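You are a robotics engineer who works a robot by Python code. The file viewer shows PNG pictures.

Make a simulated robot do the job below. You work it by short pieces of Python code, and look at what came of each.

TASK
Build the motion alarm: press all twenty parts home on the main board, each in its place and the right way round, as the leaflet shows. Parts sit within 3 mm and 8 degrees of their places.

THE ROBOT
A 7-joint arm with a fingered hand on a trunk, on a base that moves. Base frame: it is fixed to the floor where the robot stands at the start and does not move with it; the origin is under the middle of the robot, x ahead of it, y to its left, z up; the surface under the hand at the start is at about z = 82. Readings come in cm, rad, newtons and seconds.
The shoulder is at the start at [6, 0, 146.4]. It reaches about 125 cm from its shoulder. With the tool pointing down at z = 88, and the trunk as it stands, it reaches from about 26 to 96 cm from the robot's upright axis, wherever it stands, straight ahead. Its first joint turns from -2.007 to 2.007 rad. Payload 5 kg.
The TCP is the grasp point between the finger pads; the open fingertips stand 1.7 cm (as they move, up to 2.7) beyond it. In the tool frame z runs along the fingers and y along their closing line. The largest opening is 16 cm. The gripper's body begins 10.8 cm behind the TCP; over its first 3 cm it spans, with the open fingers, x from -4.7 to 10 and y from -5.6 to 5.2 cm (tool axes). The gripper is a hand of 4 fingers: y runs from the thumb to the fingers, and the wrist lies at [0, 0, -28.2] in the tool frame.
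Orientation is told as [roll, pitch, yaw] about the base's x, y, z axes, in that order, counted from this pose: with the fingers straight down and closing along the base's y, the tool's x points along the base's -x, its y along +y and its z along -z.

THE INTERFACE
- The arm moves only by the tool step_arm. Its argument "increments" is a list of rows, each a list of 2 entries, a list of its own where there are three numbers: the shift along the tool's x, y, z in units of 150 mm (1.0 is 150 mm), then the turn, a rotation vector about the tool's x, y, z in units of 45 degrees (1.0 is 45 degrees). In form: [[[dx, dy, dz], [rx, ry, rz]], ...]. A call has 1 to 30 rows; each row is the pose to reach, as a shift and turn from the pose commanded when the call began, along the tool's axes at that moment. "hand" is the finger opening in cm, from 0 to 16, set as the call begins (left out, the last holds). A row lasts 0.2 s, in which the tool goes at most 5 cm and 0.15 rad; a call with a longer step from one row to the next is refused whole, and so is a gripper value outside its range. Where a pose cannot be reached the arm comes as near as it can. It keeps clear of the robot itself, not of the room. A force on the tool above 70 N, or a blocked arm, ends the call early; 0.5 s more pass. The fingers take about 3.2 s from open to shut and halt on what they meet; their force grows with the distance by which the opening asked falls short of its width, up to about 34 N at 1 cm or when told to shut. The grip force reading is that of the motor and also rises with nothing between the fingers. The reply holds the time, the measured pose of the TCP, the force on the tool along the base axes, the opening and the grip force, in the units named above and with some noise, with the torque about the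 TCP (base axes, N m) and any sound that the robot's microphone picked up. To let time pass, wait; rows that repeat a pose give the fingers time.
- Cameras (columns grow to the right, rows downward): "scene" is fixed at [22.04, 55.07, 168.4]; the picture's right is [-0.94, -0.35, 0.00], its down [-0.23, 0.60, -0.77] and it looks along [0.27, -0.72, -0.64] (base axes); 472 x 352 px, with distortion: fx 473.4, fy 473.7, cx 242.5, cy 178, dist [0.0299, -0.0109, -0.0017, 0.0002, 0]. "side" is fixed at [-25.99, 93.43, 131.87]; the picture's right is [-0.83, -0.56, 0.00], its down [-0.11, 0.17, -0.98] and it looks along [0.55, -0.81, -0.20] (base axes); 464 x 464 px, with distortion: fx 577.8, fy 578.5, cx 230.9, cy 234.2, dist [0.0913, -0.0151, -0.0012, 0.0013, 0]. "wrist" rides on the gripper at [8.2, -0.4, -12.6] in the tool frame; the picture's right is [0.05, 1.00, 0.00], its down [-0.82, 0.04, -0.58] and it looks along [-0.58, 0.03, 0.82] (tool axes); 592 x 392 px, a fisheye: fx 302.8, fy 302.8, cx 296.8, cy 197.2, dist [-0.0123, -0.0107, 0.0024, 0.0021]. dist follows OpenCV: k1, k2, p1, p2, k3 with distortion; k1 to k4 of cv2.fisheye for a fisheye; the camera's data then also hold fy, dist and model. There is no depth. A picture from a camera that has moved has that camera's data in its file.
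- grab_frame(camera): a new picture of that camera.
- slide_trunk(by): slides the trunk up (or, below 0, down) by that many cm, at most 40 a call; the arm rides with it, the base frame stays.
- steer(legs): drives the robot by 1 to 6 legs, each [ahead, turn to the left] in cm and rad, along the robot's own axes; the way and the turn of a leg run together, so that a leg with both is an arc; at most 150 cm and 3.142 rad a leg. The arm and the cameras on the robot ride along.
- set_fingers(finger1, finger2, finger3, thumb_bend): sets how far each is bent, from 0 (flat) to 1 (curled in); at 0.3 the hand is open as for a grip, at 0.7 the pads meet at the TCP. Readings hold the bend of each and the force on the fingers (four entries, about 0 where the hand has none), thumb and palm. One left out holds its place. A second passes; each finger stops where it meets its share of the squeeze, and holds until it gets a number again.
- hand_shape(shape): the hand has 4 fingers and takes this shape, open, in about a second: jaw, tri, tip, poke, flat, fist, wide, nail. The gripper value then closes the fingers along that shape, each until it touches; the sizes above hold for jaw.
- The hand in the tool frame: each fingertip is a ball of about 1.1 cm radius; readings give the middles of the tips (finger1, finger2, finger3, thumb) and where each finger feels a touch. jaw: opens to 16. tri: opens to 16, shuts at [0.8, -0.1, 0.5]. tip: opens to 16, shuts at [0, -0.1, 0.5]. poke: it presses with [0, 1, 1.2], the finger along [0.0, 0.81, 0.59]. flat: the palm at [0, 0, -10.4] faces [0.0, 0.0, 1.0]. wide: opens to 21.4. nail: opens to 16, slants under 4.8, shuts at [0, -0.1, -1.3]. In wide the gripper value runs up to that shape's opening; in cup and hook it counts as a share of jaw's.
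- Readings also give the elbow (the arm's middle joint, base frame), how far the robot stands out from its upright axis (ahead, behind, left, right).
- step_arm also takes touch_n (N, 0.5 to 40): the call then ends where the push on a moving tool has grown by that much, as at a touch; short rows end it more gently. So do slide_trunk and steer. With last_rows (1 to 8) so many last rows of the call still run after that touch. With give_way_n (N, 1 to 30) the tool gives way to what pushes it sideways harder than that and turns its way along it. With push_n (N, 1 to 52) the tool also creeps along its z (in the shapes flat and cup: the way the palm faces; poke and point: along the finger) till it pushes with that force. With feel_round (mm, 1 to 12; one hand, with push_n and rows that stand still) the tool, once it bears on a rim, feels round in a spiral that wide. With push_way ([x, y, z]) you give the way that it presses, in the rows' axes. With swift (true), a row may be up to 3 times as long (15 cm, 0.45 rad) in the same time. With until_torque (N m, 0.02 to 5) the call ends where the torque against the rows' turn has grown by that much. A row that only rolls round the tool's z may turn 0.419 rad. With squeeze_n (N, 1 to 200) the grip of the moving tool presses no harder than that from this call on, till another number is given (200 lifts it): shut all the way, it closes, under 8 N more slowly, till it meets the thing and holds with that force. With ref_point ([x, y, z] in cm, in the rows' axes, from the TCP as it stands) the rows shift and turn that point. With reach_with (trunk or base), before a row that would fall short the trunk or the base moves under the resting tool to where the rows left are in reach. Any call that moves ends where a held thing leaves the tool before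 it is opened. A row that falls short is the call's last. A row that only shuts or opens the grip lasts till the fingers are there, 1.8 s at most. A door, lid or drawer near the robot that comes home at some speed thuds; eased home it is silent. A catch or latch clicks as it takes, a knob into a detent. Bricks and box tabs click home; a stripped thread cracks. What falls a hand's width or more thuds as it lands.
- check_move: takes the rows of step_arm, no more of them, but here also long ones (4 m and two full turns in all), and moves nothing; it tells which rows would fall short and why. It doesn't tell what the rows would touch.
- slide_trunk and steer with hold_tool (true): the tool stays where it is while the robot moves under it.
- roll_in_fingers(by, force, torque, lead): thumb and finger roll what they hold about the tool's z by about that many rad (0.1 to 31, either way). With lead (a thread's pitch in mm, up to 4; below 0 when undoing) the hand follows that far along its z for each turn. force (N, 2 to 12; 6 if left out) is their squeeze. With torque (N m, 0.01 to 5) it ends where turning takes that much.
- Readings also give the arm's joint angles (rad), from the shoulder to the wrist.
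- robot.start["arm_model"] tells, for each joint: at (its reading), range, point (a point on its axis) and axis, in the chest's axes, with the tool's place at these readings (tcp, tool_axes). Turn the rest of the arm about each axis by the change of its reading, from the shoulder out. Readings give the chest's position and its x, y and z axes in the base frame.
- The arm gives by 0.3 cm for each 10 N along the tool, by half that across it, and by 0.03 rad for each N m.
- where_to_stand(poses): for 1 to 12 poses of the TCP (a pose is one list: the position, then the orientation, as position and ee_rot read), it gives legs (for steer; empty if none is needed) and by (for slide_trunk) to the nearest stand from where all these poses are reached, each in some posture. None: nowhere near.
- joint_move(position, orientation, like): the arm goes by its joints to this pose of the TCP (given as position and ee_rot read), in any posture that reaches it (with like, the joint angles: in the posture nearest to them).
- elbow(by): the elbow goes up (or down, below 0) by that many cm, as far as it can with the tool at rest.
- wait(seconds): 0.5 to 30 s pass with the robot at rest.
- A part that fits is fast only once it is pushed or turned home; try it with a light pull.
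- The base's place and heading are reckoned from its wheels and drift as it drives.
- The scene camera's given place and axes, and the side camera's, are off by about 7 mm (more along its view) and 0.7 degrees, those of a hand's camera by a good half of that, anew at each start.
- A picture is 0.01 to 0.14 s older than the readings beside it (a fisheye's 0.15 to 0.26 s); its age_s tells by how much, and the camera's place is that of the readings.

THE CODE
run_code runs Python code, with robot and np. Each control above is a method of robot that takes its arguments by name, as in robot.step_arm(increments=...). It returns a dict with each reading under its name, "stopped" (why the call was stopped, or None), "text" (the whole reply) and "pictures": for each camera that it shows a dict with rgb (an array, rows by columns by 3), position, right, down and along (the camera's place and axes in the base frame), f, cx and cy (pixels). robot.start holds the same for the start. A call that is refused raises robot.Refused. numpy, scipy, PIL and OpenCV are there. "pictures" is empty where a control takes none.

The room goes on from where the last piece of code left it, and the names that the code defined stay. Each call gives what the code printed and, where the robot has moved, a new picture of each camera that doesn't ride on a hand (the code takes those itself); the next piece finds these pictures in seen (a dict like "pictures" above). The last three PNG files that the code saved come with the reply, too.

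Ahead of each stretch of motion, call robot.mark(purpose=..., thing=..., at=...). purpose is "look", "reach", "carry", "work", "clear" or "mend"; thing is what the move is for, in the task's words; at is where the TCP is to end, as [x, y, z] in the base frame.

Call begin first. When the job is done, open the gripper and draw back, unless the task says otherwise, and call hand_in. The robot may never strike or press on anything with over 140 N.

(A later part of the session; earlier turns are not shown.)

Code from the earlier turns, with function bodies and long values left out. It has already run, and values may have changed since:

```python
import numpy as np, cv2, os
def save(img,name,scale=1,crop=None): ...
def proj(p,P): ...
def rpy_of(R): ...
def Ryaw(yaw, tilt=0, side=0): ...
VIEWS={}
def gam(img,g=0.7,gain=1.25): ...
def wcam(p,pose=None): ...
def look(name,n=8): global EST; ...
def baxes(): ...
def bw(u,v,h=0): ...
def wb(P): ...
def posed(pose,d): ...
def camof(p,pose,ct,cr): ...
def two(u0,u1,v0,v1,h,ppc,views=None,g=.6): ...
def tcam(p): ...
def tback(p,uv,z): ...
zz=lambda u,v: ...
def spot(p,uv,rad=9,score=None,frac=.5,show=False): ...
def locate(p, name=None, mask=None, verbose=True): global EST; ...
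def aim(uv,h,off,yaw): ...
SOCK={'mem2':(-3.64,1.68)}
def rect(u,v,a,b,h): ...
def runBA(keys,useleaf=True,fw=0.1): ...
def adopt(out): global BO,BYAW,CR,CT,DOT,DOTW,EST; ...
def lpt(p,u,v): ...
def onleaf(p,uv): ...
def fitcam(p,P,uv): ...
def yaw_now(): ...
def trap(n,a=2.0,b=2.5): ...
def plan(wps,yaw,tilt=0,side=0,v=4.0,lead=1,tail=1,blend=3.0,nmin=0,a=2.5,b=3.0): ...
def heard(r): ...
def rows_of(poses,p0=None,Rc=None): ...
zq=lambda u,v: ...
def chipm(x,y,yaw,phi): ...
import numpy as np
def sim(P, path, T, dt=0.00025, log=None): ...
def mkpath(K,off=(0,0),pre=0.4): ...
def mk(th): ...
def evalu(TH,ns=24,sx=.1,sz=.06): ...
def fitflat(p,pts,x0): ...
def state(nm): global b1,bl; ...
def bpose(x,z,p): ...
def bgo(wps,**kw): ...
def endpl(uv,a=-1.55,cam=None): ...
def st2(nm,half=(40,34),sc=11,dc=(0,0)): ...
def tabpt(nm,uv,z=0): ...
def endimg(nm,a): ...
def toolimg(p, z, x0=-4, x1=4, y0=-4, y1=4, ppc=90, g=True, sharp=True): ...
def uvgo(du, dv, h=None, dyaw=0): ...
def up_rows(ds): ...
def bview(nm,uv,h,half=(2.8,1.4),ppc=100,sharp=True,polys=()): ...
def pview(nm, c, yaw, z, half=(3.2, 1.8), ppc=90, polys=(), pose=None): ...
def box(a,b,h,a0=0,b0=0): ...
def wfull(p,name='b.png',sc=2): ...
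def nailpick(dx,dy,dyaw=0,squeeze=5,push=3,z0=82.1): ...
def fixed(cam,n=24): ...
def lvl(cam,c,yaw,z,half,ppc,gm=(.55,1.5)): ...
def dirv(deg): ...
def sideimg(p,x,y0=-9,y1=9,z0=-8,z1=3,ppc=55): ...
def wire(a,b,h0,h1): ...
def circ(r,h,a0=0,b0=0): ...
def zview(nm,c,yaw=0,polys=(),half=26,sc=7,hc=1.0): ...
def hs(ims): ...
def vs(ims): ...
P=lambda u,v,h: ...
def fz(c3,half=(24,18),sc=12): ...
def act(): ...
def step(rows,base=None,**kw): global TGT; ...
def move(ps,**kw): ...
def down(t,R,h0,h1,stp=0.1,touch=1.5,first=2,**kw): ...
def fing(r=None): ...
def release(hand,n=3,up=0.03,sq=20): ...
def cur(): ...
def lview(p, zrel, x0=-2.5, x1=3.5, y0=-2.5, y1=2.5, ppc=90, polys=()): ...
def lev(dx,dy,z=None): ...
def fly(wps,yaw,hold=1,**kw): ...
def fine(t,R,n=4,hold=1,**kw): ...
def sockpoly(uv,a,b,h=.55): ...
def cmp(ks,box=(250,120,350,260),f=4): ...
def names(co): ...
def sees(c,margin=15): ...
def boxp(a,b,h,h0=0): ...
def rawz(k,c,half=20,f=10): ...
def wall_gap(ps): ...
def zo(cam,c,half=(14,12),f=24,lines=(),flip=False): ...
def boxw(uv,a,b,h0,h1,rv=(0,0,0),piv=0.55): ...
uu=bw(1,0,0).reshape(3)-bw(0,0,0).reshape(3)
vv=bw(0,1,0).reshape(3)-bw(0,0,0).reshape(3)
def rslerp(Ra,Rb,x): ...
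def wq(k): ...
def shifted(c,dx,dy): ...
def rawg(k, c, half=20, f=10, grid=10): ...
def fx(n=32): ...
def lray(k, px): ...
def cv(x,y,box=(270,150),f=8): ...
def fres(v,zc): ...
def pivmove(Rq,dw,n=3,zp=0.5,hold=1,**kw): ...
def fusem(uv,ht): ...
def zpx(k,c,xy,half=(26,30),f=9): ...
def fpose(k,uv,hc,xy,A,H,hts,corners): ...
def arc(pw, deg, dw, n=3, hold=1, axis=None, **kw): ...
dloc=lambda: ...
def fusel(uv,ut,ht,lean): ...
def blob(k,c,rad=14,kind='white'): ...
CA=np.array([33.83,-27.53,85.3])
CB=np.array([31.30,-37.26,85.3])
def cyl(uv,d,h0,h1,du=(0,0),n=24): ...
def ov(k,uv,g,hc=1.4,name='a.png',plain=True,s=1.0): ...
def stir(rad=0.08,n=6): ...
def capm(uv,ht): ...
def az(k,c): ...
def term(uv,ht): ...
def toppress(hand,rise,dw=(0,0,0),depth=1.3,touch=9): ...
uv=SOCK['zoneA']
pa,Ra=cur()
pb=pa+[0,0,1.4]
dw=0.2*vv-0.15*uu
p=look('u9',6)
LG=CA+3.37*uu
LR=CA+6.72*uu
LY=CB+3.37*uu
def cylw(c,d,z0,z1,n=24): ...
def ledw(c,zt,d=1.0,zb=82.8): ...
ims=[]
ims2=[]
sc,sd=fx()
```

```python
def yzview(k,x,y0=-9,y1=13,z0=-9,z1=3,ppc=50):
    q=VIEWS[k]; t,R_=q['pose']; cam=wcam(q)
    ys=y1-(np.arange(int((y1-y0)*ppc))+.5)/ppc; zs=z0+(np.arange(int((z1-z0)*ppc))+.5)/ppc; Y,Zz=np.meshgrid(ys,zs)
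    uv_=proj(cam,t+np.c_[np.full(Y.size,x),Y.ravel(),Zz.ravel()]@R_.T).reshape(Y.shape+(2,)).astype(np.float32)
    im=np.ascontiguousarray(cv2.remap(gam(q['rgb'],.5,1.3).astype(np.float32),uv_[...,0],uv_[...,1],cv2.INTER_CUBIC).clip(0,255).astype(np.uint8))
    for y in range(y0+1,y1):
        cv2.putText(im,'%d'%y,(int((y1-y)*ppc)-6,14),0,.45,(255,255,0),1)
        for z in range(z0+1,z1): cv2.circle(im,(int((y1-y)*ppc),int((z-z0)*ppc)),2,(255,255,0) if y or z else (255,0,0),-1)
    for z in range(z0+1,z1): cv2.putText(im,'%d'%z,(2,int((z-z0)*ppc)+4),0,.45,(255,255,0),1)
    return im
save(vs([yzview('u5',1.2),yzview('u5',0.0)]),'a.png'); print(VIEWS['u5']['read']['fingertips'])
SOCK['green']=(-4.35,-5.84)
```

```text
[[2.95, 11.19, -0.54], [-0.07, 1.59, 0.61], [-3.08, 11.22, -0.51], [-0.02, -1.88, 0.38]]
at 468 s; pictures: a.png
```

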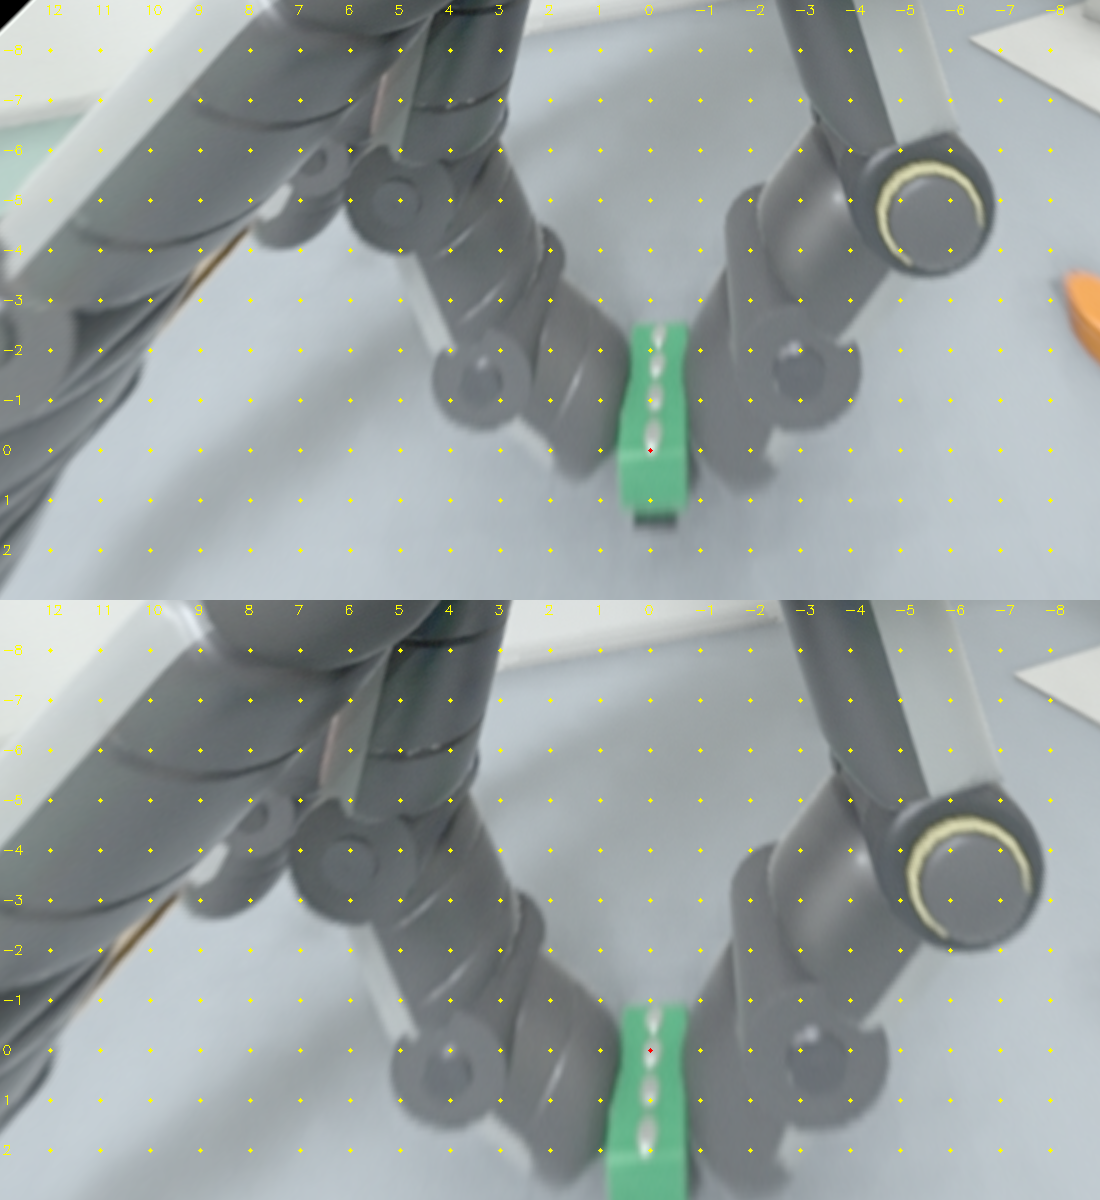

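```python
def hand_sph(w,idle=(10.4,0.0)):
    s=(w-1.35)/2; S=[]
    def cap_(a,b,r,n=8): S.extend([list(np.array(a)+(np.array(b)-a)*x)+[r] for x in np.linspace(0,1,n)])
    ft=np.array([0,1.59+s,.6]); fd=np.array([0,3.4+s*.9,-1.3]); fp=np.array([0,5.05+s*.6,-5])
    tt=np.array([0,-1.85-s,.38]); td=np.array([0,-3.0-s*.85,-1.58]); tp=np.array([0,-5.5-s*.6,-4.9])
    cap_(ft,fd,1.05); cap_(fd,fp,1.05); cap_(tt,td,1.2); cap_(td,tp,1.2)
    for c,rr,hw in((fd,1.0,1.15),(td,1.2,1.3),(tp,1.4,1.5)):
        for a in np.linspace(0,2*np.pi,16,endpoint=False):
            for x in(-hw+.1,-hw/2,hw/2,hw-.1): S.append([x,c[1]+(rr-.1)*np.cos(a),c[2]+(rr-.1)*np.sin(a),.1])
    for x in(-.4,.4): S.append([x,tt[1]-.27,1.75,.1])
    for x in(-3,3): cap_([x,idle[0],idle[1]],[x,idle[0]+.3,idle[1]-2.6],1.1); cap_([x,idle[0]+.3,idle[1]-2.6],[x,8.5,-6.5],1.1)
    return np.array(S)
OB={'cap1':('c',-9.67,-2.1,.75,3.1),'cap2':('c',-5.91,-2.1,.75,3.1),'fuse':('b',-1.35,-2.1,.96,.3,1.87),'zA':('b',5.37,-2.11,1.0,.68,1.9),'zB':('b',9.49,-2.11,1.0,.68,1.9),
 'r1':('b',5.76,1.64,.95,.75,2.05),'r2':('b',9.72,1.64,.95,.75,2.05),'buz':('c',1.43,1.655,1.25,1.8),'pir':('b',8.72,5.9,1.3,1.2,2.15),'disp':('b',-6.68,5.83,3.8,2.1,1.45),'ctrl':('b',1.99,5.97,2.4,1.0,1.25),
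 'm1':('b',-8.73,1.66,2,1,.72),'m2':('b',-3.58,1.66,2,1,.72)}
for k in('red','yellow','green'): OB['s'+k]=('c',*SOCK[k],.7,.55)
for k in('arm','test','stop','delay'): OB['p'+k]=('c',*SOCK[k],.25,1.2); OB['b'+k]=('b',*SOCK[k],.6,.6,.45)
def sdf(P,o):
    dz=P[:,2]-o[-1]
    dr=np.hypot(P[:,0]-o[1],P[:,1]-o[2])-o[3] if o[0]=='c' else np.hypot(np.maximum(abs(P[:,0]-o[1])-o[3],0),np.maximum(abs(P[:,1]-o[2])-o[4],0))
    return np.hypot(np.maximum(dr,0),np.maximum(dz,0))+np.minimum(np.maximum(dr,dz),0)
def clear(uv_,h,yaw,w,side=1,extra={},skip=()):
    S=hand_sph(w); W=S[:,:3]@Ryaw(yaw,0,side).T; P=np.c_[W@uu+uv_[0],W@vv+uv_[1],W[:,2]+h]
    return min(((sdf(P,o)-S[:,3]).min().round(2),k) for k,o in {**OB,**extra}.items() if k not in skip)
ledo=lambda k:('c',*SOCK[k],.5,1.95)
def scan(name,h,w,extra,side=1):
    print(name,list(extra),[(y,float(c),k) for y in range(-180,180,10) for c,k in [clear(SOCK[name],h,y,w,side,extra,('s'+name,'p'+name,'b'+name))] if c>-0.05])
import itertools
for nm in('red','yellow','green'):
    oth=[k for k in('red','yellow','green') if k!=nm]
    for sub in ([],[oth[0]],[oth[1]],oth): 
        if nm!='yellow' and len(sub)==1 and 'yellow' not in sub: continue
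        if nm!='yellow' and len(sub)==2: continue
        scan(nm,2.05,1.3,{k:ledo(k) for k in sub})
```

```text
red [] [(-180, 0.05, 'syellow'), (-170, 0.16, 'syellow'), (-70, 0.38, 'cap1'), (-60, 0.48, 'syellow'), (-50, 0.25, 'syellow'), (-40, 0.08, 'syellow'), (10, 0.06, 'syellow'), (20, 0.23, 'syellow'), (30, 0.43, 'cap2'), (40, -0.02, 'cap1'), (110, 0.23, 'cap1'), (120, 0.55, 'syellow'), (130, 0.34, 'syellow'), (140, 0.18, 'syellow'), (150, 0.06, 'syellow'), (160, 0.0, 'syellow')]
red ['yellow'] [(-70, 0.38, 'cap1'), (-60, 0.27, 'yellow'), (30, 0.23, 'yellow'), (40, -0.02, 'cap1'), (110, 0.23, 'cap1'), (120, 0.42, 'yellow'), (130, 0.07, 'yellow')]
yellow [] [(-40, 0.08, 'sgreen'), (10, 0.06, 'sgreen'), (20, 0.23, 'sgreen'), (140, 0.08, 'sred')]
yellow ['red'] [(20, 0.03, 'red')]
yellow ['green'] []
yellow ['red', 'green'] []
green [] [(-50, 0.24, 'cap2'), (-40, 0.18, 'syellow'), (-30, 0.06, 'syellow'), (-20, 0.0, 'syellow'), (-10, 0.0, 'syellow'), (0, 0.05, 'syellow'), (10, 0.16, 'syellow'), (20, 0.32, 'syellow'), (30, 0.52, 'syellow'), (40, 0.56, 'fuse'), (50, 0.56, 'fuse'), (60, 0.47, 'cap2'), (130, 0.09, 'cap2'), (140, 0.08, 'syellow')]
green ['yellow'] [(-50, 0.07, 'yellow'), (20, 0.03, 'yellow'), (30, 0.39, 'yellow'), (40, 0.56, 'fuse'), (50, 0.56, 'fuse'), (60, 0.47, 'cap2')]
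at 468 s; pictures: none, as the robot has not moved
```

```python
print([(y,clear(SOCK['yellow'],2.05,y,1.3,1,{},('syellow',))) for y in range(12,30,2)])
print([(y,clear(SOCK['red'],2.05,y,1.3,1,{'y':ledo('yellow')},('sred',))) for y in range(24,40,2)])
robot.mark(purpose="reach", thing="yellow LED", at=[30.46,-40.5,84.4])
c0=cur()[0]
r=fly([c0+[0,0,2.8],np.r_[LY[:2],89]+[0.7,1.5,0],np.r_[LY[:2],86.7]],-104.4,side=1,v=4.0,blend=2.0,hand=1.4); fing()
p=look('l1',8); wfull(p,'b.png')
save(hs([lview(p,p['pose'][0][2]-z,-1.8,1.8,-2,2,ppc=120) for z in(83.9,82.9)]),'a.png')
print(p['pose'][0].round(2),np.degrees(rpy_of(p['pose'][1])).round(1))
```

```text
[(12, (np.float64(0.09), 'sgreen')), (14, (np.float64(0.12), 'sgreen')), (16, (np.float64(0.15), 'sgreen')), (18, (np.float64(0.19), 'sgreen')), (20, (np.float64(0.23), 'sgreen')), (22, (np.float64(0.26), 'cap2')), (24, (np.float64(0.14), 'cap2')), (26, (np.float64(0.02), 'cap2')), (28, (np.float64(-0.1), 'cap2'))]
[(24, (np.float64(0.02), 'y')), (26, (np.float64(0.09), 'y')), (28, (np.float64(0.16), 'y')), (30, (np.float64(0.23), 'y')), (32, (np.float64(0.3), 'y')), (34, (np.float64(0.28), 'cap1')), (36, (np.float64(0.18), 'cap1')), (38, (np.float64(0.08), 'cap1'))]
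12 rows; gaps [28.8 22.3  6.7] | every row is in reach
t 470.9 pos [30.4, -40.5, 86.42] rpy [   1.3    0.  -104.5] F [0.2, 0.9, 0.2] T [0.02, -0.03, -0.02] w 1.25 g 0.1 stop None
[[2.94, 12.43, -1.52], [0.0, 1.73, 0.56], [-2.96, 12.22, -1.18], [0.02, -1.92, 0.41]] [0.0, 0.0, 0.1, 0.1, 0.1, 0.0] None
[ 30.37 -40.58  86.42] [   1.3    0.  -104.5]
at 471 s; pictures: scene, side, b.png, a.png
```

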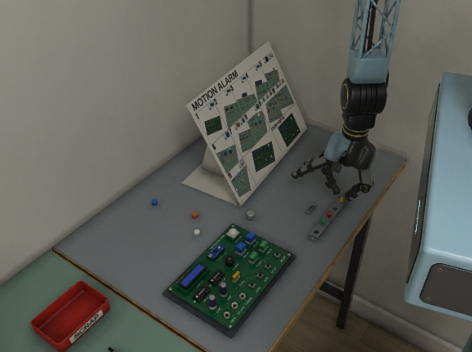

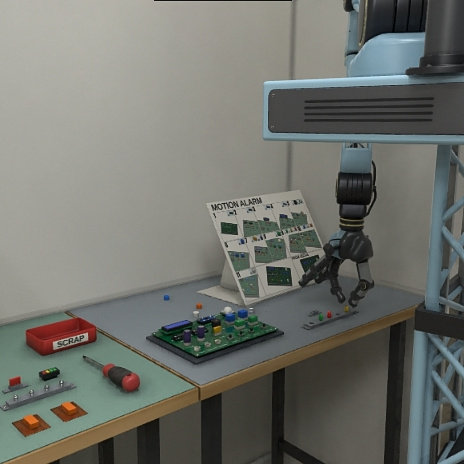

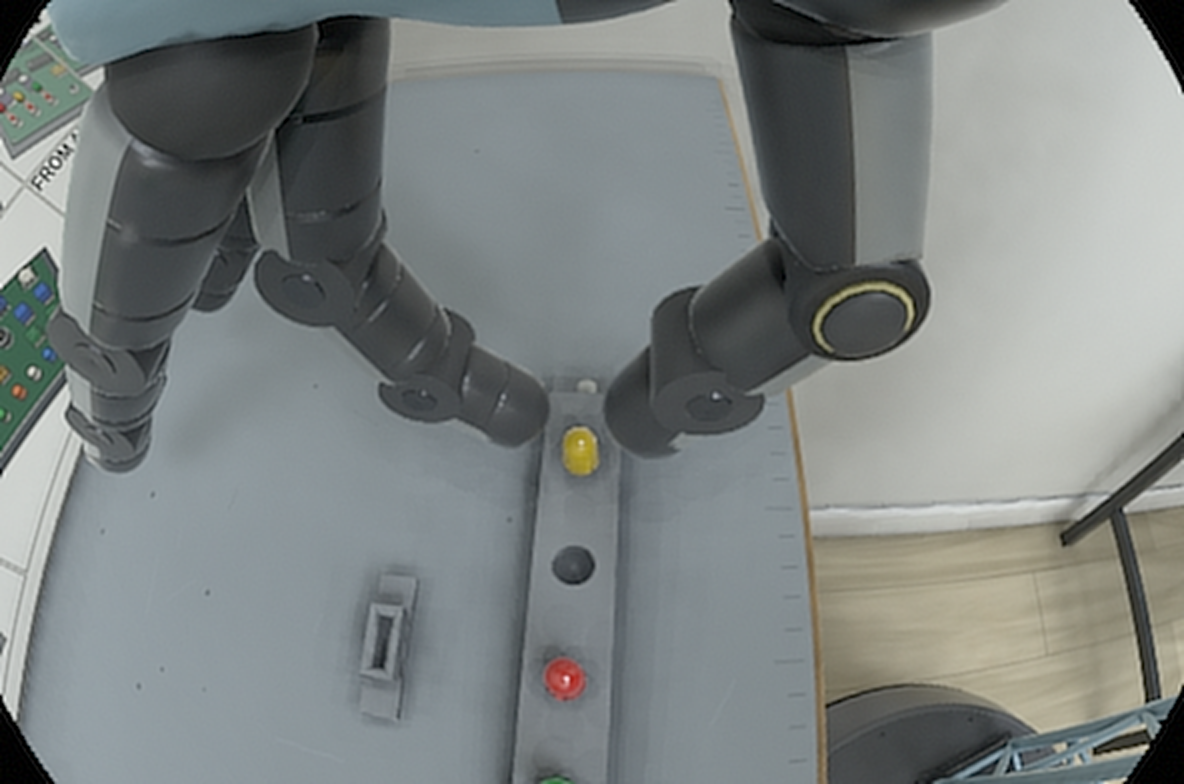

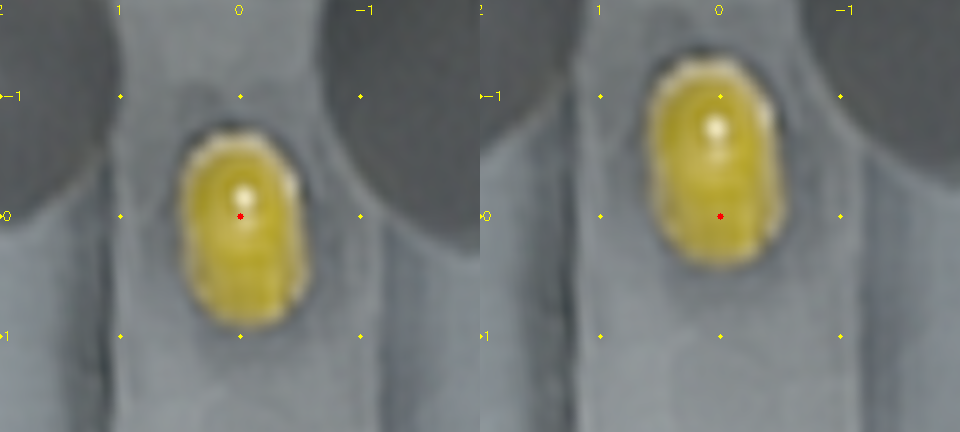

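```python
tq=lev(-0.13,0.03,84.3); Rq=Ryaw(-104.4,0,1.2)
r=down(tq,Rq,84.7,83.9,stp=0.1,touch=1.5,first=3); fing()
r=step(up_rows([0.08]*5),hand=0.1,squeeze_n=2.7); fing()
p=look('l2',6)
save(hs([lview(p,p['pose'][0][2]-z,-1.8,1.8,-2,2,ppc=120) for z in(83.9,82.9)]),'a.png'); print(p['pose'][0].round(2),r['ft_force'])
```

```text
t 473.3 pos [30.38, -40.67, 84.38] rpy [ 1.300e+00 -1.000e-01 -1.045e+02] F [-0.4, 0.3, 1.3] T [0.03, -0.02, 0.03] w 1.27 g 0.0 stop stopped in row 9: the force on the tool changed by as much as was asked; the commanded pose now lies on the row's line, as far along as the tool got
[0.1, 1.0, 0.1, 0.1, 0.0, 0.0] [None, [0.01, 1.31, 1.5], None, None]
[[2.94, 12.43, -1.52], [0.0, 1.73, 0.56], [-2.96, 12.22, -1.18], [0.02, -1.92, 0.41]] [0.1, 1.0, 0.1, 0.1, 0.0, 0.0] [None, [0.01, 1.31, 1.5], None, None]
[[3.0, 11.42, -0.66], [0.01, 1.44, 0.76], [-2.95, 11.77, -0.91], [-0.1, -1.46, 0.37]] [0.0, 5.5, 0.1, 0.0, 3.5, 0.1] [None, [-0.01, 0.93, 1.0], None, [0.05, -0.43, 0.6]]
[ 30.38 -40.7   84.5 ] [-0.9, -0.9, 2.0]
at 475 s; pictures: scene, side, a.png
```

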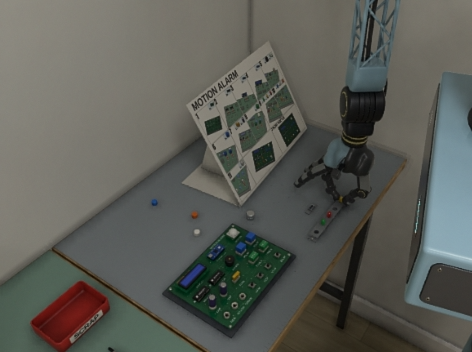

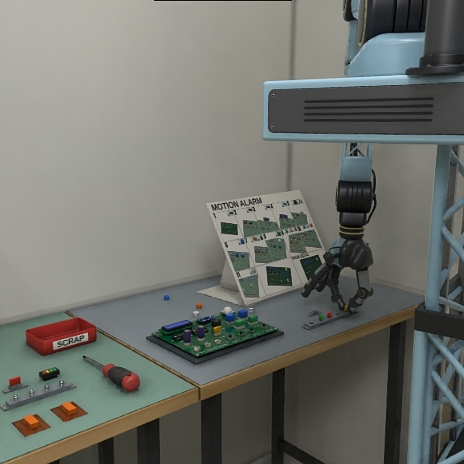

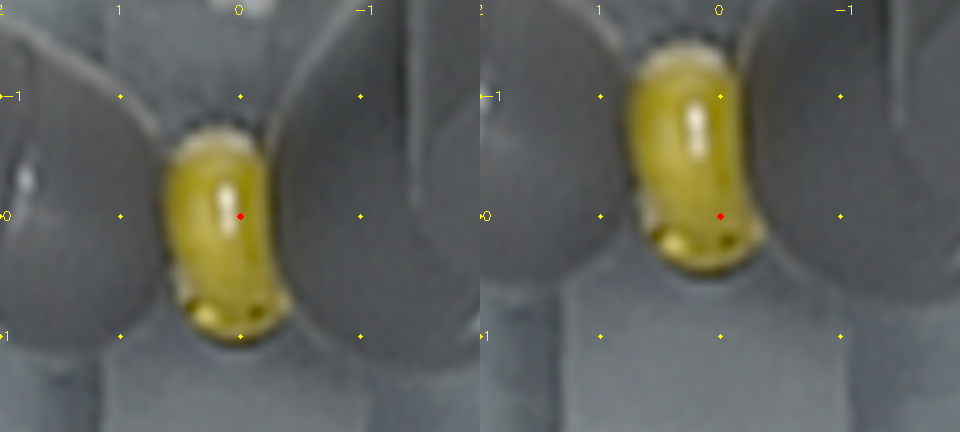

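```python
uv=SOCK['yellow']
robot.mark(purpose="carry", thing="yellow LED", at=[float(x) for x in bw(uv[0],uv[1],2.2).reshape(3)])
r=move([(cur()[0]+[0,0,d],cur()[1]) for d in (0.15,0.35,0.45,0.45)]); fing()
p=look('l3',4); 
save(cmp(['l2','l3'],box=(270,145,330,215),f=8),'a.png')
```

```text
t 475.5 pos [30.32, -40.63, 84.88] rpy [ 1.300e+00 -1.000e-01 -1.045e+02] F [-0.2, -0.2, 0.6] T [0.02, 0.01, 0.02] w 0.5 g 2.6 stop None
[[3.01, 11.27, -0.46], [0.01, 1.44, 0.76], [-2.91, 11.2, -0.59], [-0.1, -1.46, 0.37]] [0.1, 3.4, 0.1, 0.0, 3.5, 0.0] [None, [0.07, 0.63, 0.69], None, [0.05, -0.44, 0.56]]
at 476 s; pictures: scene, side, a.png
```

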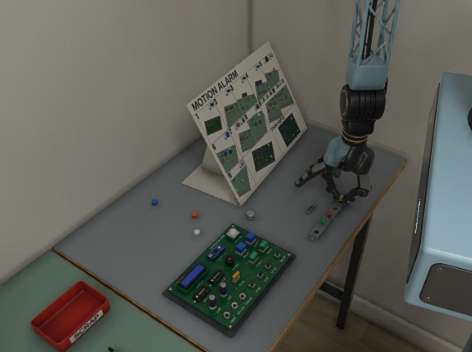

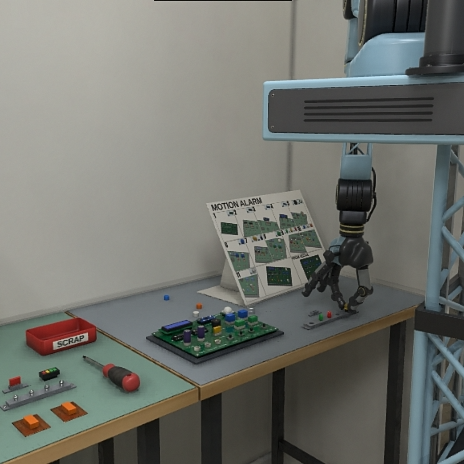

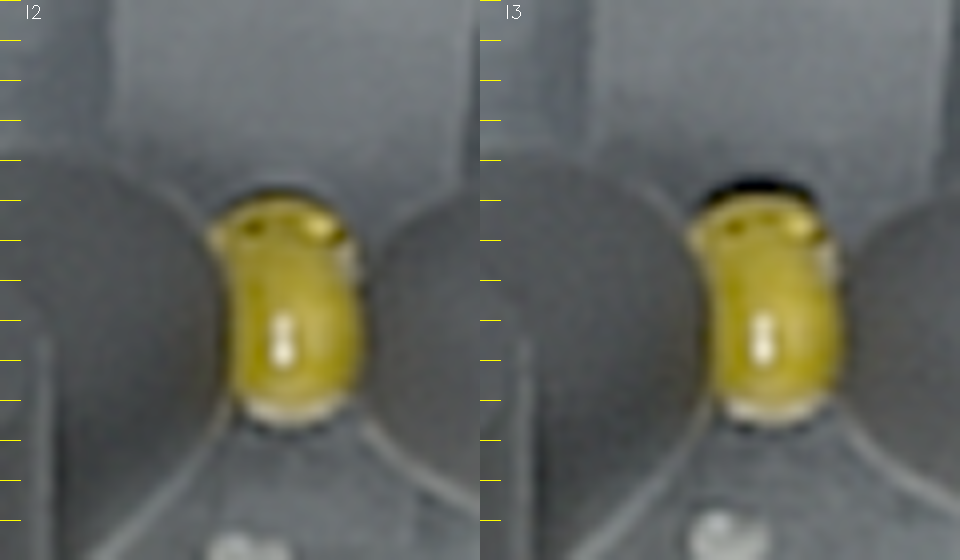

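```python
yk=20.5; tm,_=aim(uv,3.2,(-0.06,0.07),yk); KOFF=np.array([-0.12,-0.03,0.0])
c0=cur()[0]
r=fly([c0+[0,0,4.3],tm+KOFF+[0,0,2.3],tm+KOFF],yk,side=1.2,v=3.2,blend=2.0,a=3,b=4,lead=2,tail=3); fing()
p=look('l4',8); locate(p); hT=wb(p['pose'][0])[2]
def ledm(uv,hf): # hf: height of the flange's underside
    c=bw(uv[0],uv[1],0).reshape(3); z=c[2]
    return ledw(c,z+hf+1.52,.95,z+hf+.12)+cyl(uv,1.08,hf,hf)[:1]+cyl(uv,.7,hf-.55,hf-.55)[:1]
ov('l4',uv,[ledm(uv,hT-1.57),cyl(uv,1.4,0,.55)],hc=1.7,s=1.1)
save(cmp(['l3','l4'],box=(270,135,330,215),f=8),'b.png')
```

```text
22 rows; gaps [35.5 22.1  9.6] | every row is in reach
t 480.2 pos [44.66, -0.11, 86.95] rpy [ 1.3  0.3 20.3] F [-0.1, -0.4, -0.4] T [-0.03, 0.03, 0.0] w 0.5 g 2.5 stop None
[[3.01, 11.27, -0.46], [0.01, 1.44, 0.76], [-2.91, 11.2, -0.59], [-0.1, -1.46, 0.37]] [0.0, 3.4, 0.1, 0.1, 3.4, 0.0] [None, [0.02, 0.57, 0.68], None, [0.06, -0.47, 0.62]]
located with 25 dots, err 0.09 shift [ 0.14 -0.1   0.2 ] [0.0015 0.0007 0.0014] tcp uvh [-7.04 -5.69  3.42] rpy [ 1.44  0.3  20.3 ]
at 480 s; pictures: scene, side, a.png, b.png
```

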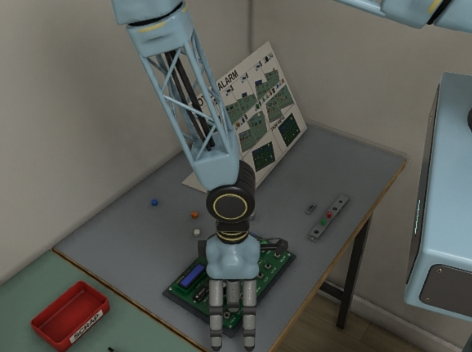

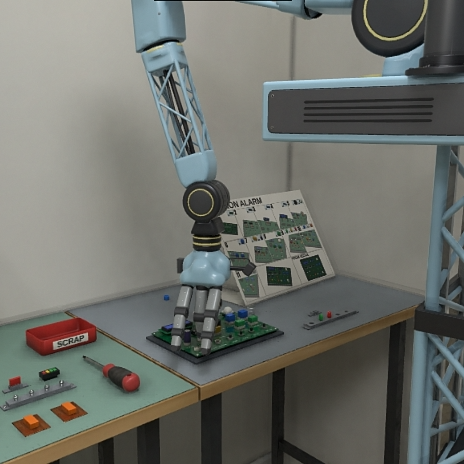

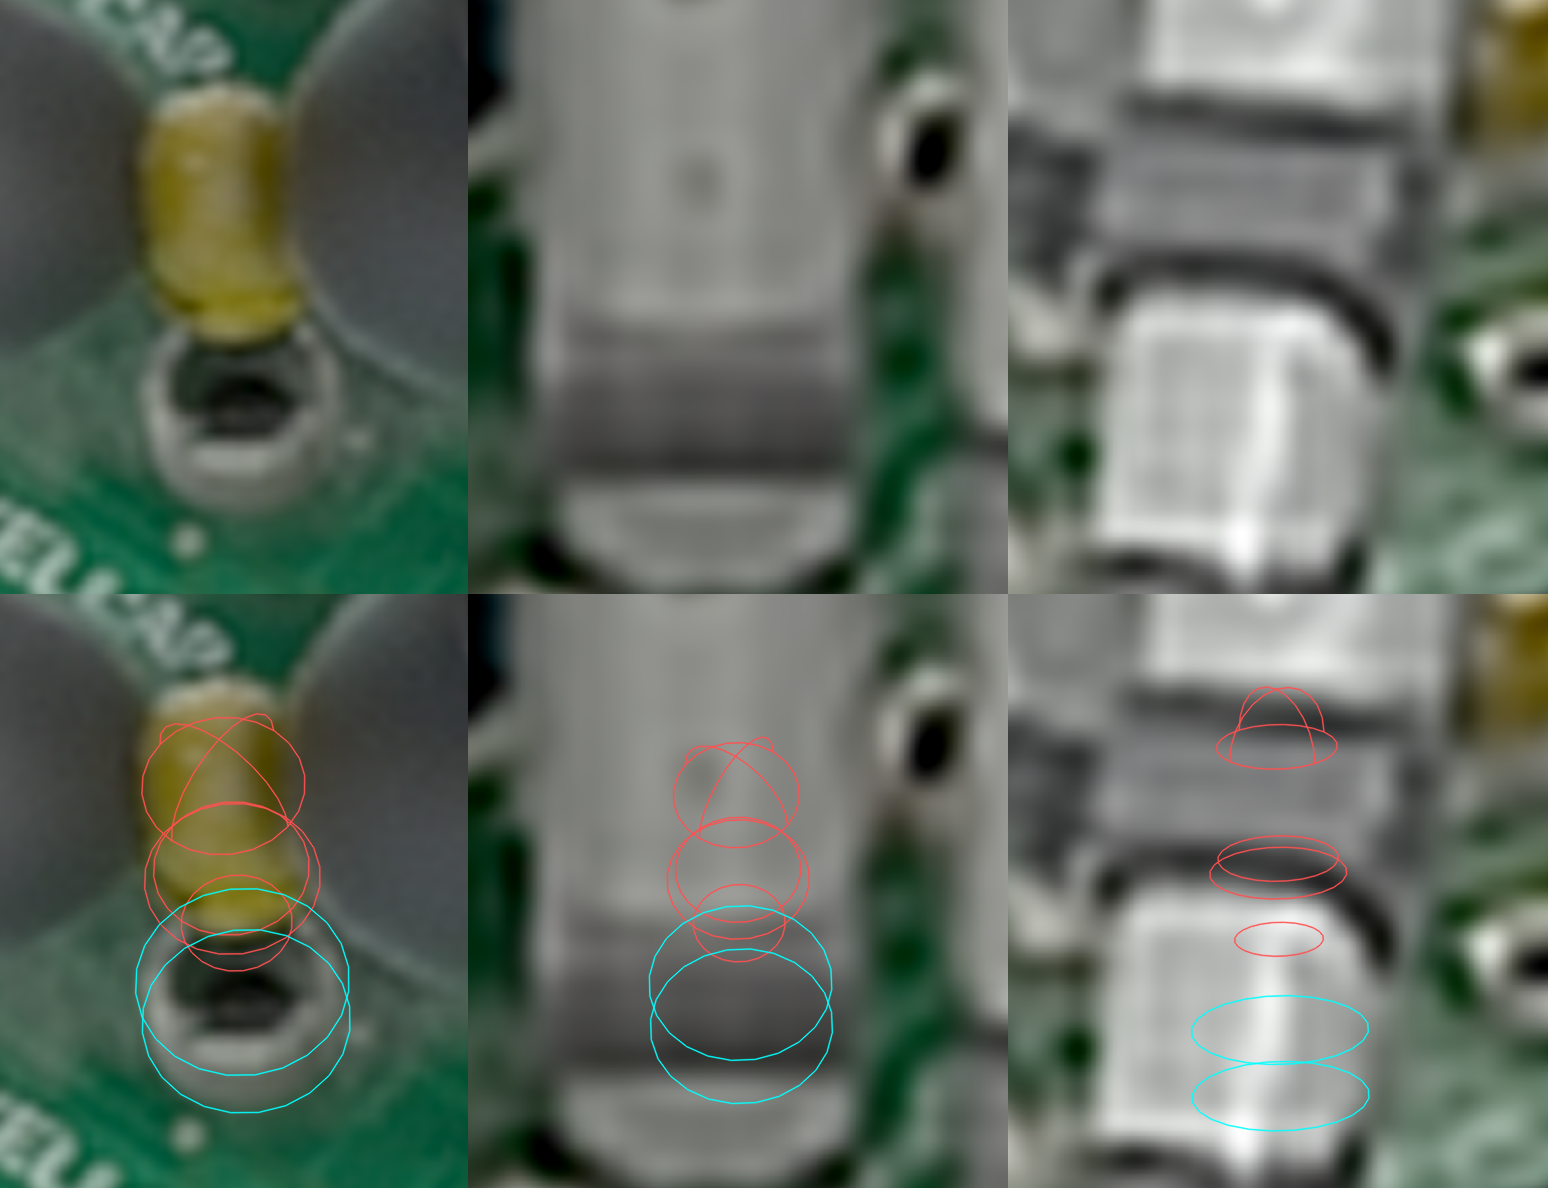

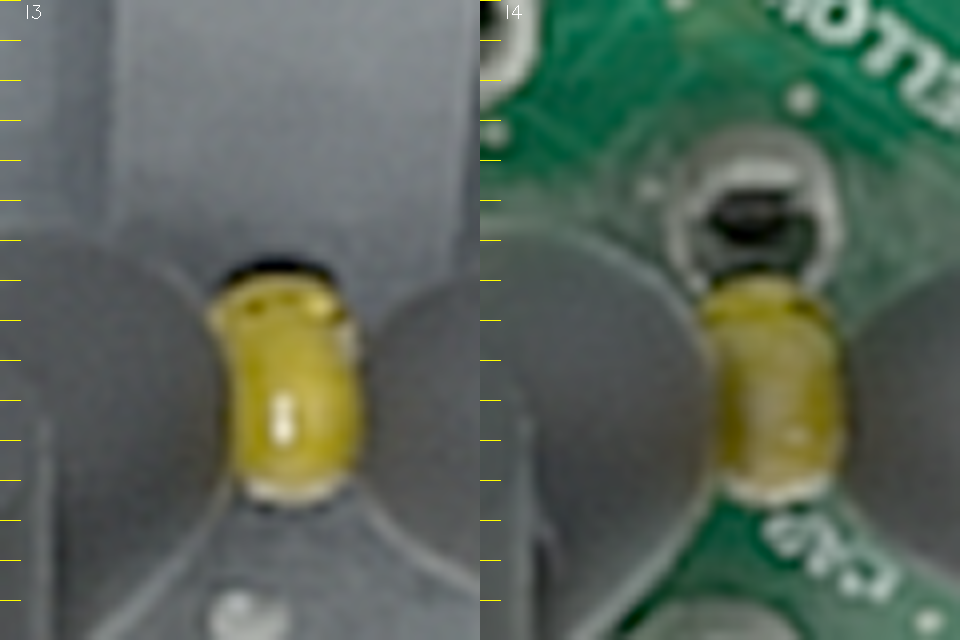

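```python
pa,Ra=cur(); Rl=Ryaw(yk); tq=pa+Rl@[0.08,-0.02,0]
robot.mark(purpose="work", thing="yellow LED", at=[float(x) for x in tq-[0,0,1.3]])
r=down(tq,Ra,pa[2]-0.45,pa[2]-1.55,stp=0.1,touch=2.0,first=2); fing()
p=look('l5',8); locate(p); hT=wb(p['pose'][0])[2]
def ow(k,uv,g,hc=1.3,name='a.png',half=(26,30),f=11):
    save(hs([zo(wq(k),bw(uv[0],uv[1],hc),half,f,gg,True) for gg in((),g)]),name)
ow('l5',uv,[ledm(uv,hT-1.57),cyl(uv,1.4,0,.55)])
```

```text
t 482.4 pos [44.54, -0.12, 85.97] rpy [ 1.3  0.2 20.3] F [0.2, 0.7, 1.2] T [0.04, 0.01, 0.04] w 0.5 g 3.0 stop stopped in row 9: the force on the tool changed by as much as was asked; the commanded pose now lies on the row's line, as far along as the tool got
[0.1, 4.0, 0.1, 0.1, 3.2, 0.0] [None, [0.06, 0.63, 0.74], None, [0.01, -0.39, 0.56]]
[[3.01, 11.27, -0.46], [0.01, 1.44, 0.76], [-2.91, 11.2, -0.59], [-0.02, -1.44, 0.42]] [0.1, 4.0, 0.1, 0.1, 3.2, 0.0] [None, [0.06, 0.63, 0.74], None, [0.01, -0.39, 0.56]]
located with 24 dots, err 0.1 shift [ 0.17 -0.08 -0.01] [0.0007 0.0015 0.0016] tcp uvh [-7.02 -5.72  2.25] rpy [ 1.41  0.26 20.3 ]
at 482 s; pictures: scene, side, a.png
```

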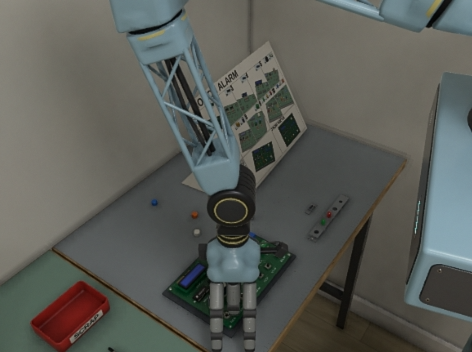

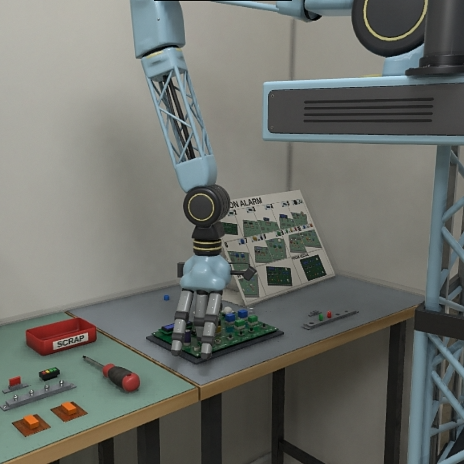

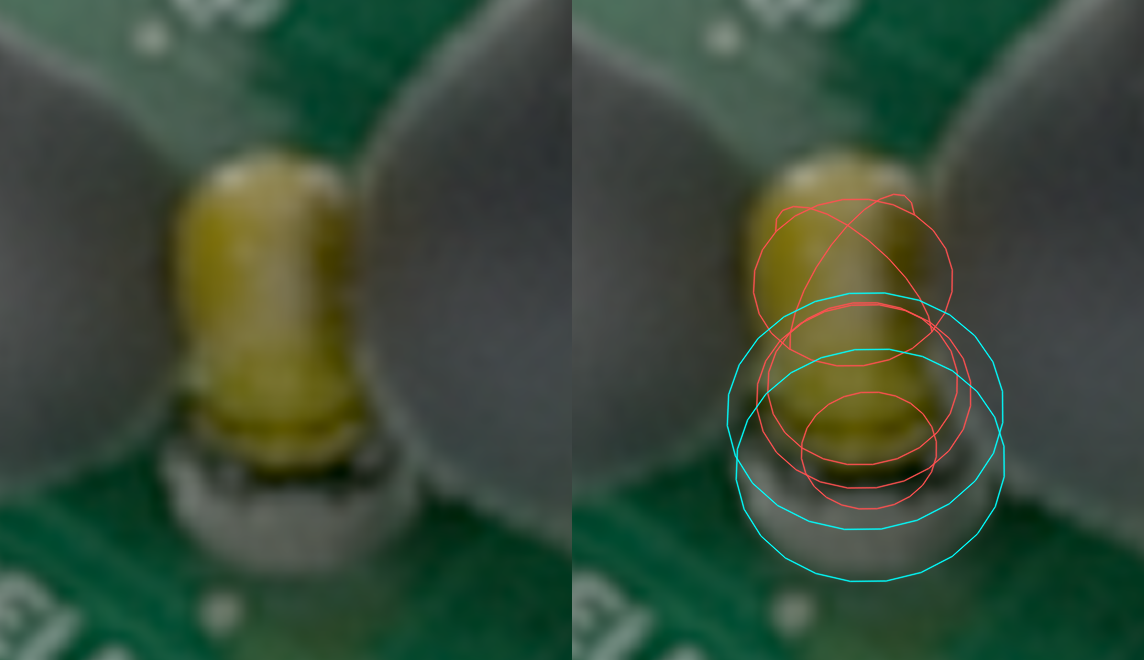

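```python
r=step(stir(0.05,5),hand=0.0,squeeze_n=4.2,push_n=6); fing(); print(r['position'],r['ft_force'])
p=look('l6',8); locate(p); hT=wb(p['pose'][0])[2]
ow('l6',uv,[ledm(uv,0.58),cyl(uv,1.4,0,.55)])
```

```text
>>> heard: snap
[[2.98, 10.53, 0.02], [0.04, 1.5, 0.66], [-3.06, 10.51, 0.03], [-0.02, -1.44, 0.42]] [0.1, 6.4, 0.0, 0.0, 8.6, 0.0] [None, [0.01, 0.69, 0.73], None, [-0.06, -0.63, 0.98]]
[44.59, -0.03, 85.54] [-0.5, -0.5, 5.7]
located with 22 dots, err 0.07 shift [ 0.19 -0.12 -0.01] [0.001  0.0014 0.0013] tcp uvh [-7.02 -5.71  1.78] rpy [ 1.42  0.23 20.27]
at 485 s; pictures: scene, side, a.png
```

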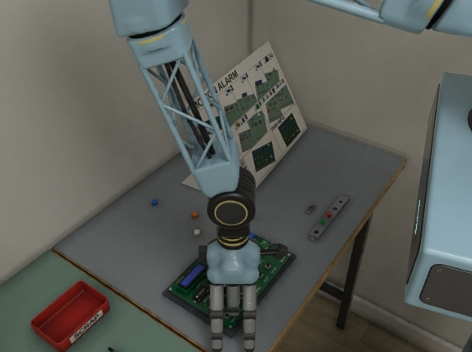

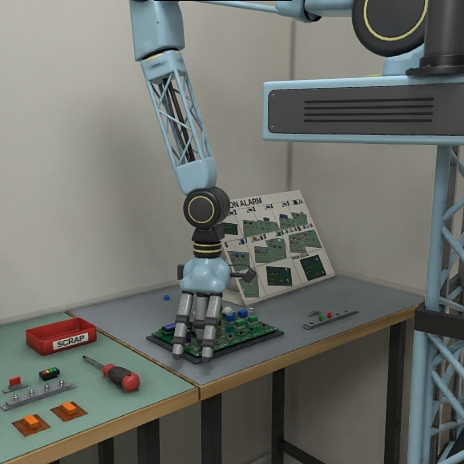

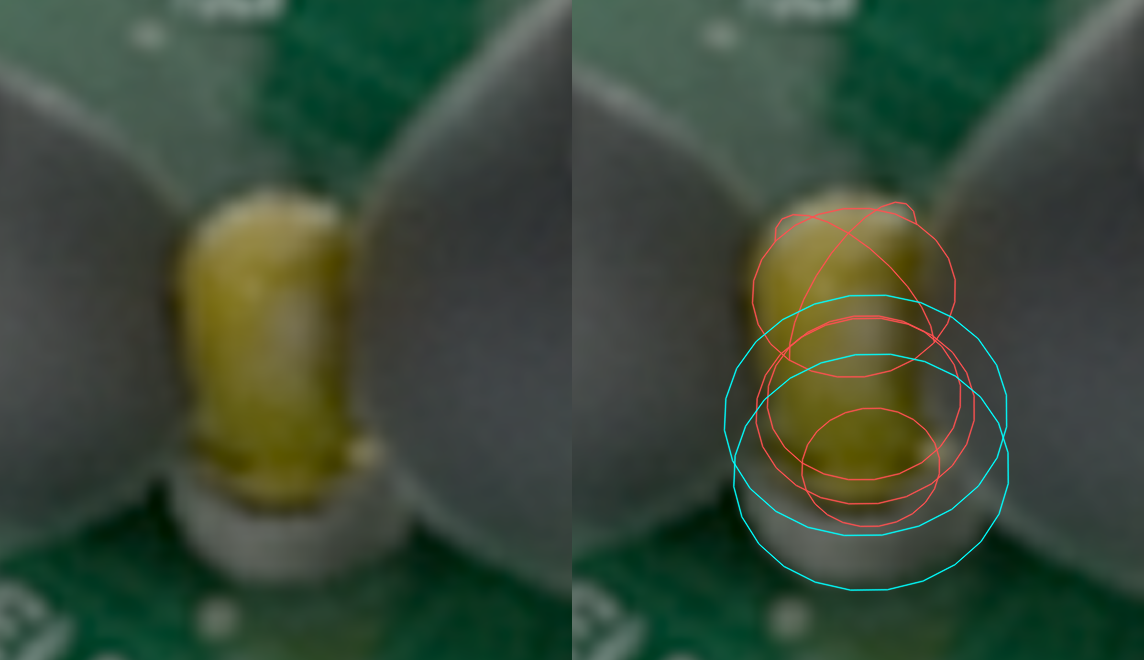

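```python
robot.mark(purpose="clear", thing="yellow LED", at=[44.6,0.0,89.0])
pa,Ra=cur()
r=move([(pa+[0,0,d],Ra) for d in (0.15,0.22,0.3)],hand=1.4,squeeze_n=20); fing()
if max(r['finger forces'])>0.8:
    raise Exception('still touching')
robot.mark(purpose="reach", thing="red LED", at=[32.2,-34.0,84.4])
c0=cur()[0]; LRr=LR[:2]+[0.03,0.08]
r=fly([c0+[0,0,4.6],np.r_[LRr,89]+[0.6,1.5,0],np.r_[LRr,86.7]],75.6,side=1.2,v=4.0,blend=2.0,lead=3); fing()
p=look('n1',8); wfull(p,'b.png')
save(hs([lview(p,p['pose'][0][2]-z,-1.8,1.8,-2,2,ppc=120) for z in(83.95,82.92)]),'a.png')
print(p['pose'][0].round(2),np.degrees(rpy_of(p['pose'][1])).round(1))
```

```text
t 485.9 pos [44.56, -0.14, 85.6] rpy [ 1.3  0.2 20.3] F [0.3, 0.8, 0.0] T [-0.04, -0.01, 0.01] w 1.19 g 0.0 stop None
[[3.04, 10.46, -0.09], [0.0, 1.94, 0.75], [-3.06, 10.51, 0.03], [-0.07, -1.78, 0.43]] [0.1, 0.0, 0.0, 0.1, 0.1, 0.0] None
13 rows; gaps [39.7 24.3 16.2] | every row is in reach
t 489.0 pos [32.16, -33.88, 86.74] rpy [ 1.4 -0.5 75.8] F [-0.4, -0.7, -0.3] T [-0.01, 0.02, -0.01] w 1.2 g 0.0 stop None
[[2.98, 12.47, -1.52], [-0.02, 1.7, 0.71], [-3.04, 11.8, -0.98], [-0.03, -1.79, 0.47]] [0.0, 0.0, 0.0, 0.1, 0.0, 0.0] None
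[ 32.15 -33.86  86.67] [ 1.3 -0.4 75.8]
at 489 s; pictures: scene, side, b.png, a.png
```

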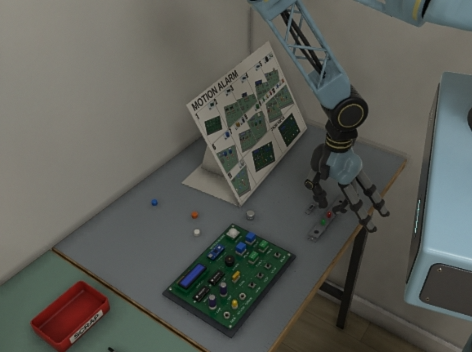

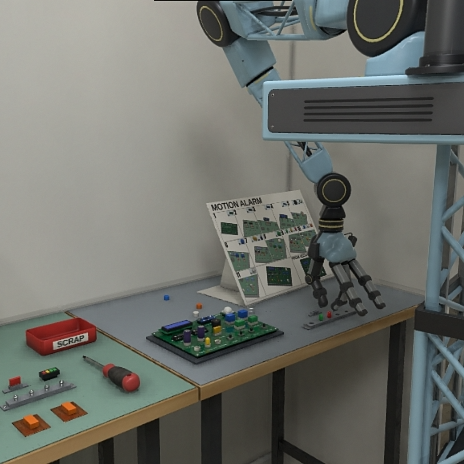

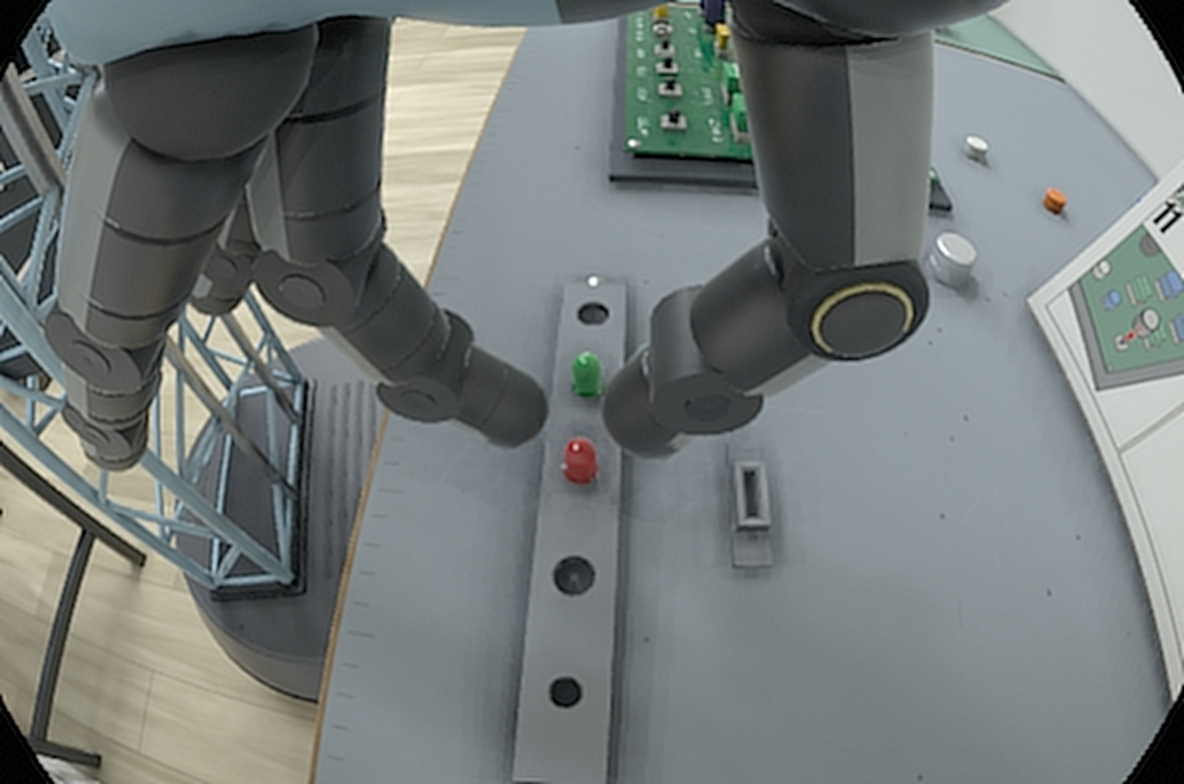

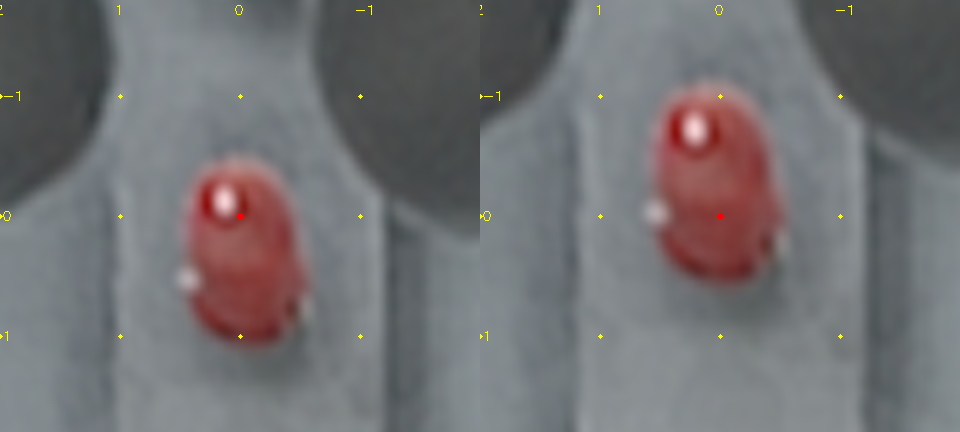

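```python
def ledpick(dx,dy,yaw,nm):
    tq=lev(dx,dy,84.3); Rq=Ryaw(yaw,0,1.5)
    r=down(tq,Rq,84.75,83.9,stp=0.1,touch=1.5,first=3); z_t=r['position'][2]; tc=r['touch']
    r=step(up_rows([0.06]*5),hand=0.1,squeeze_n=2.7); fing()
    p=look(nm,6)
    save(hs([lview(p,p['pose'][0][2]-z,-1.8,1.8,-2,2,ppc=120) for z in(83.95,82.92)]),'a.png'); print(p['pose'][0].round(2),r['ft_force'])
    return r
r=ledpick(0.05,-0.02,75.6,'n2')
```

```text
t 491.7 pos [32.07, -33.98, 84.23] rpy [ 1.4  0.3 75.8] F [-0.6, -0.4, 1.0] T [0.01, -0.01, -0.01] w 1.3 g 0.0 stop stopped in row 10: the force on the tool changed by as much as was asked; the commanded pose now lies on the row's line, as far along as the tool got
[0.1, 0.6, 0.1, 0.0, 0.5, 0.1] [None, [0.07, 1.2, 1.37], None, [0.0, -1.18, 1.36]]
[[3.02, 11.17, -0.48], [0.01, 1.46, 0.46], [-3.05, 11.68, -0.76], [0.03, -1.61, 0.26]] [0.0, 1.4, 0.0, 0.0, 0.2, 0.0] [None, [0.22, 1.1, 1.5], None, None]
[ 32.16 -33.87  84.34] [-1.0, 0.5, 1.0]
at 493 s; pictures: scene, side, a.png
```

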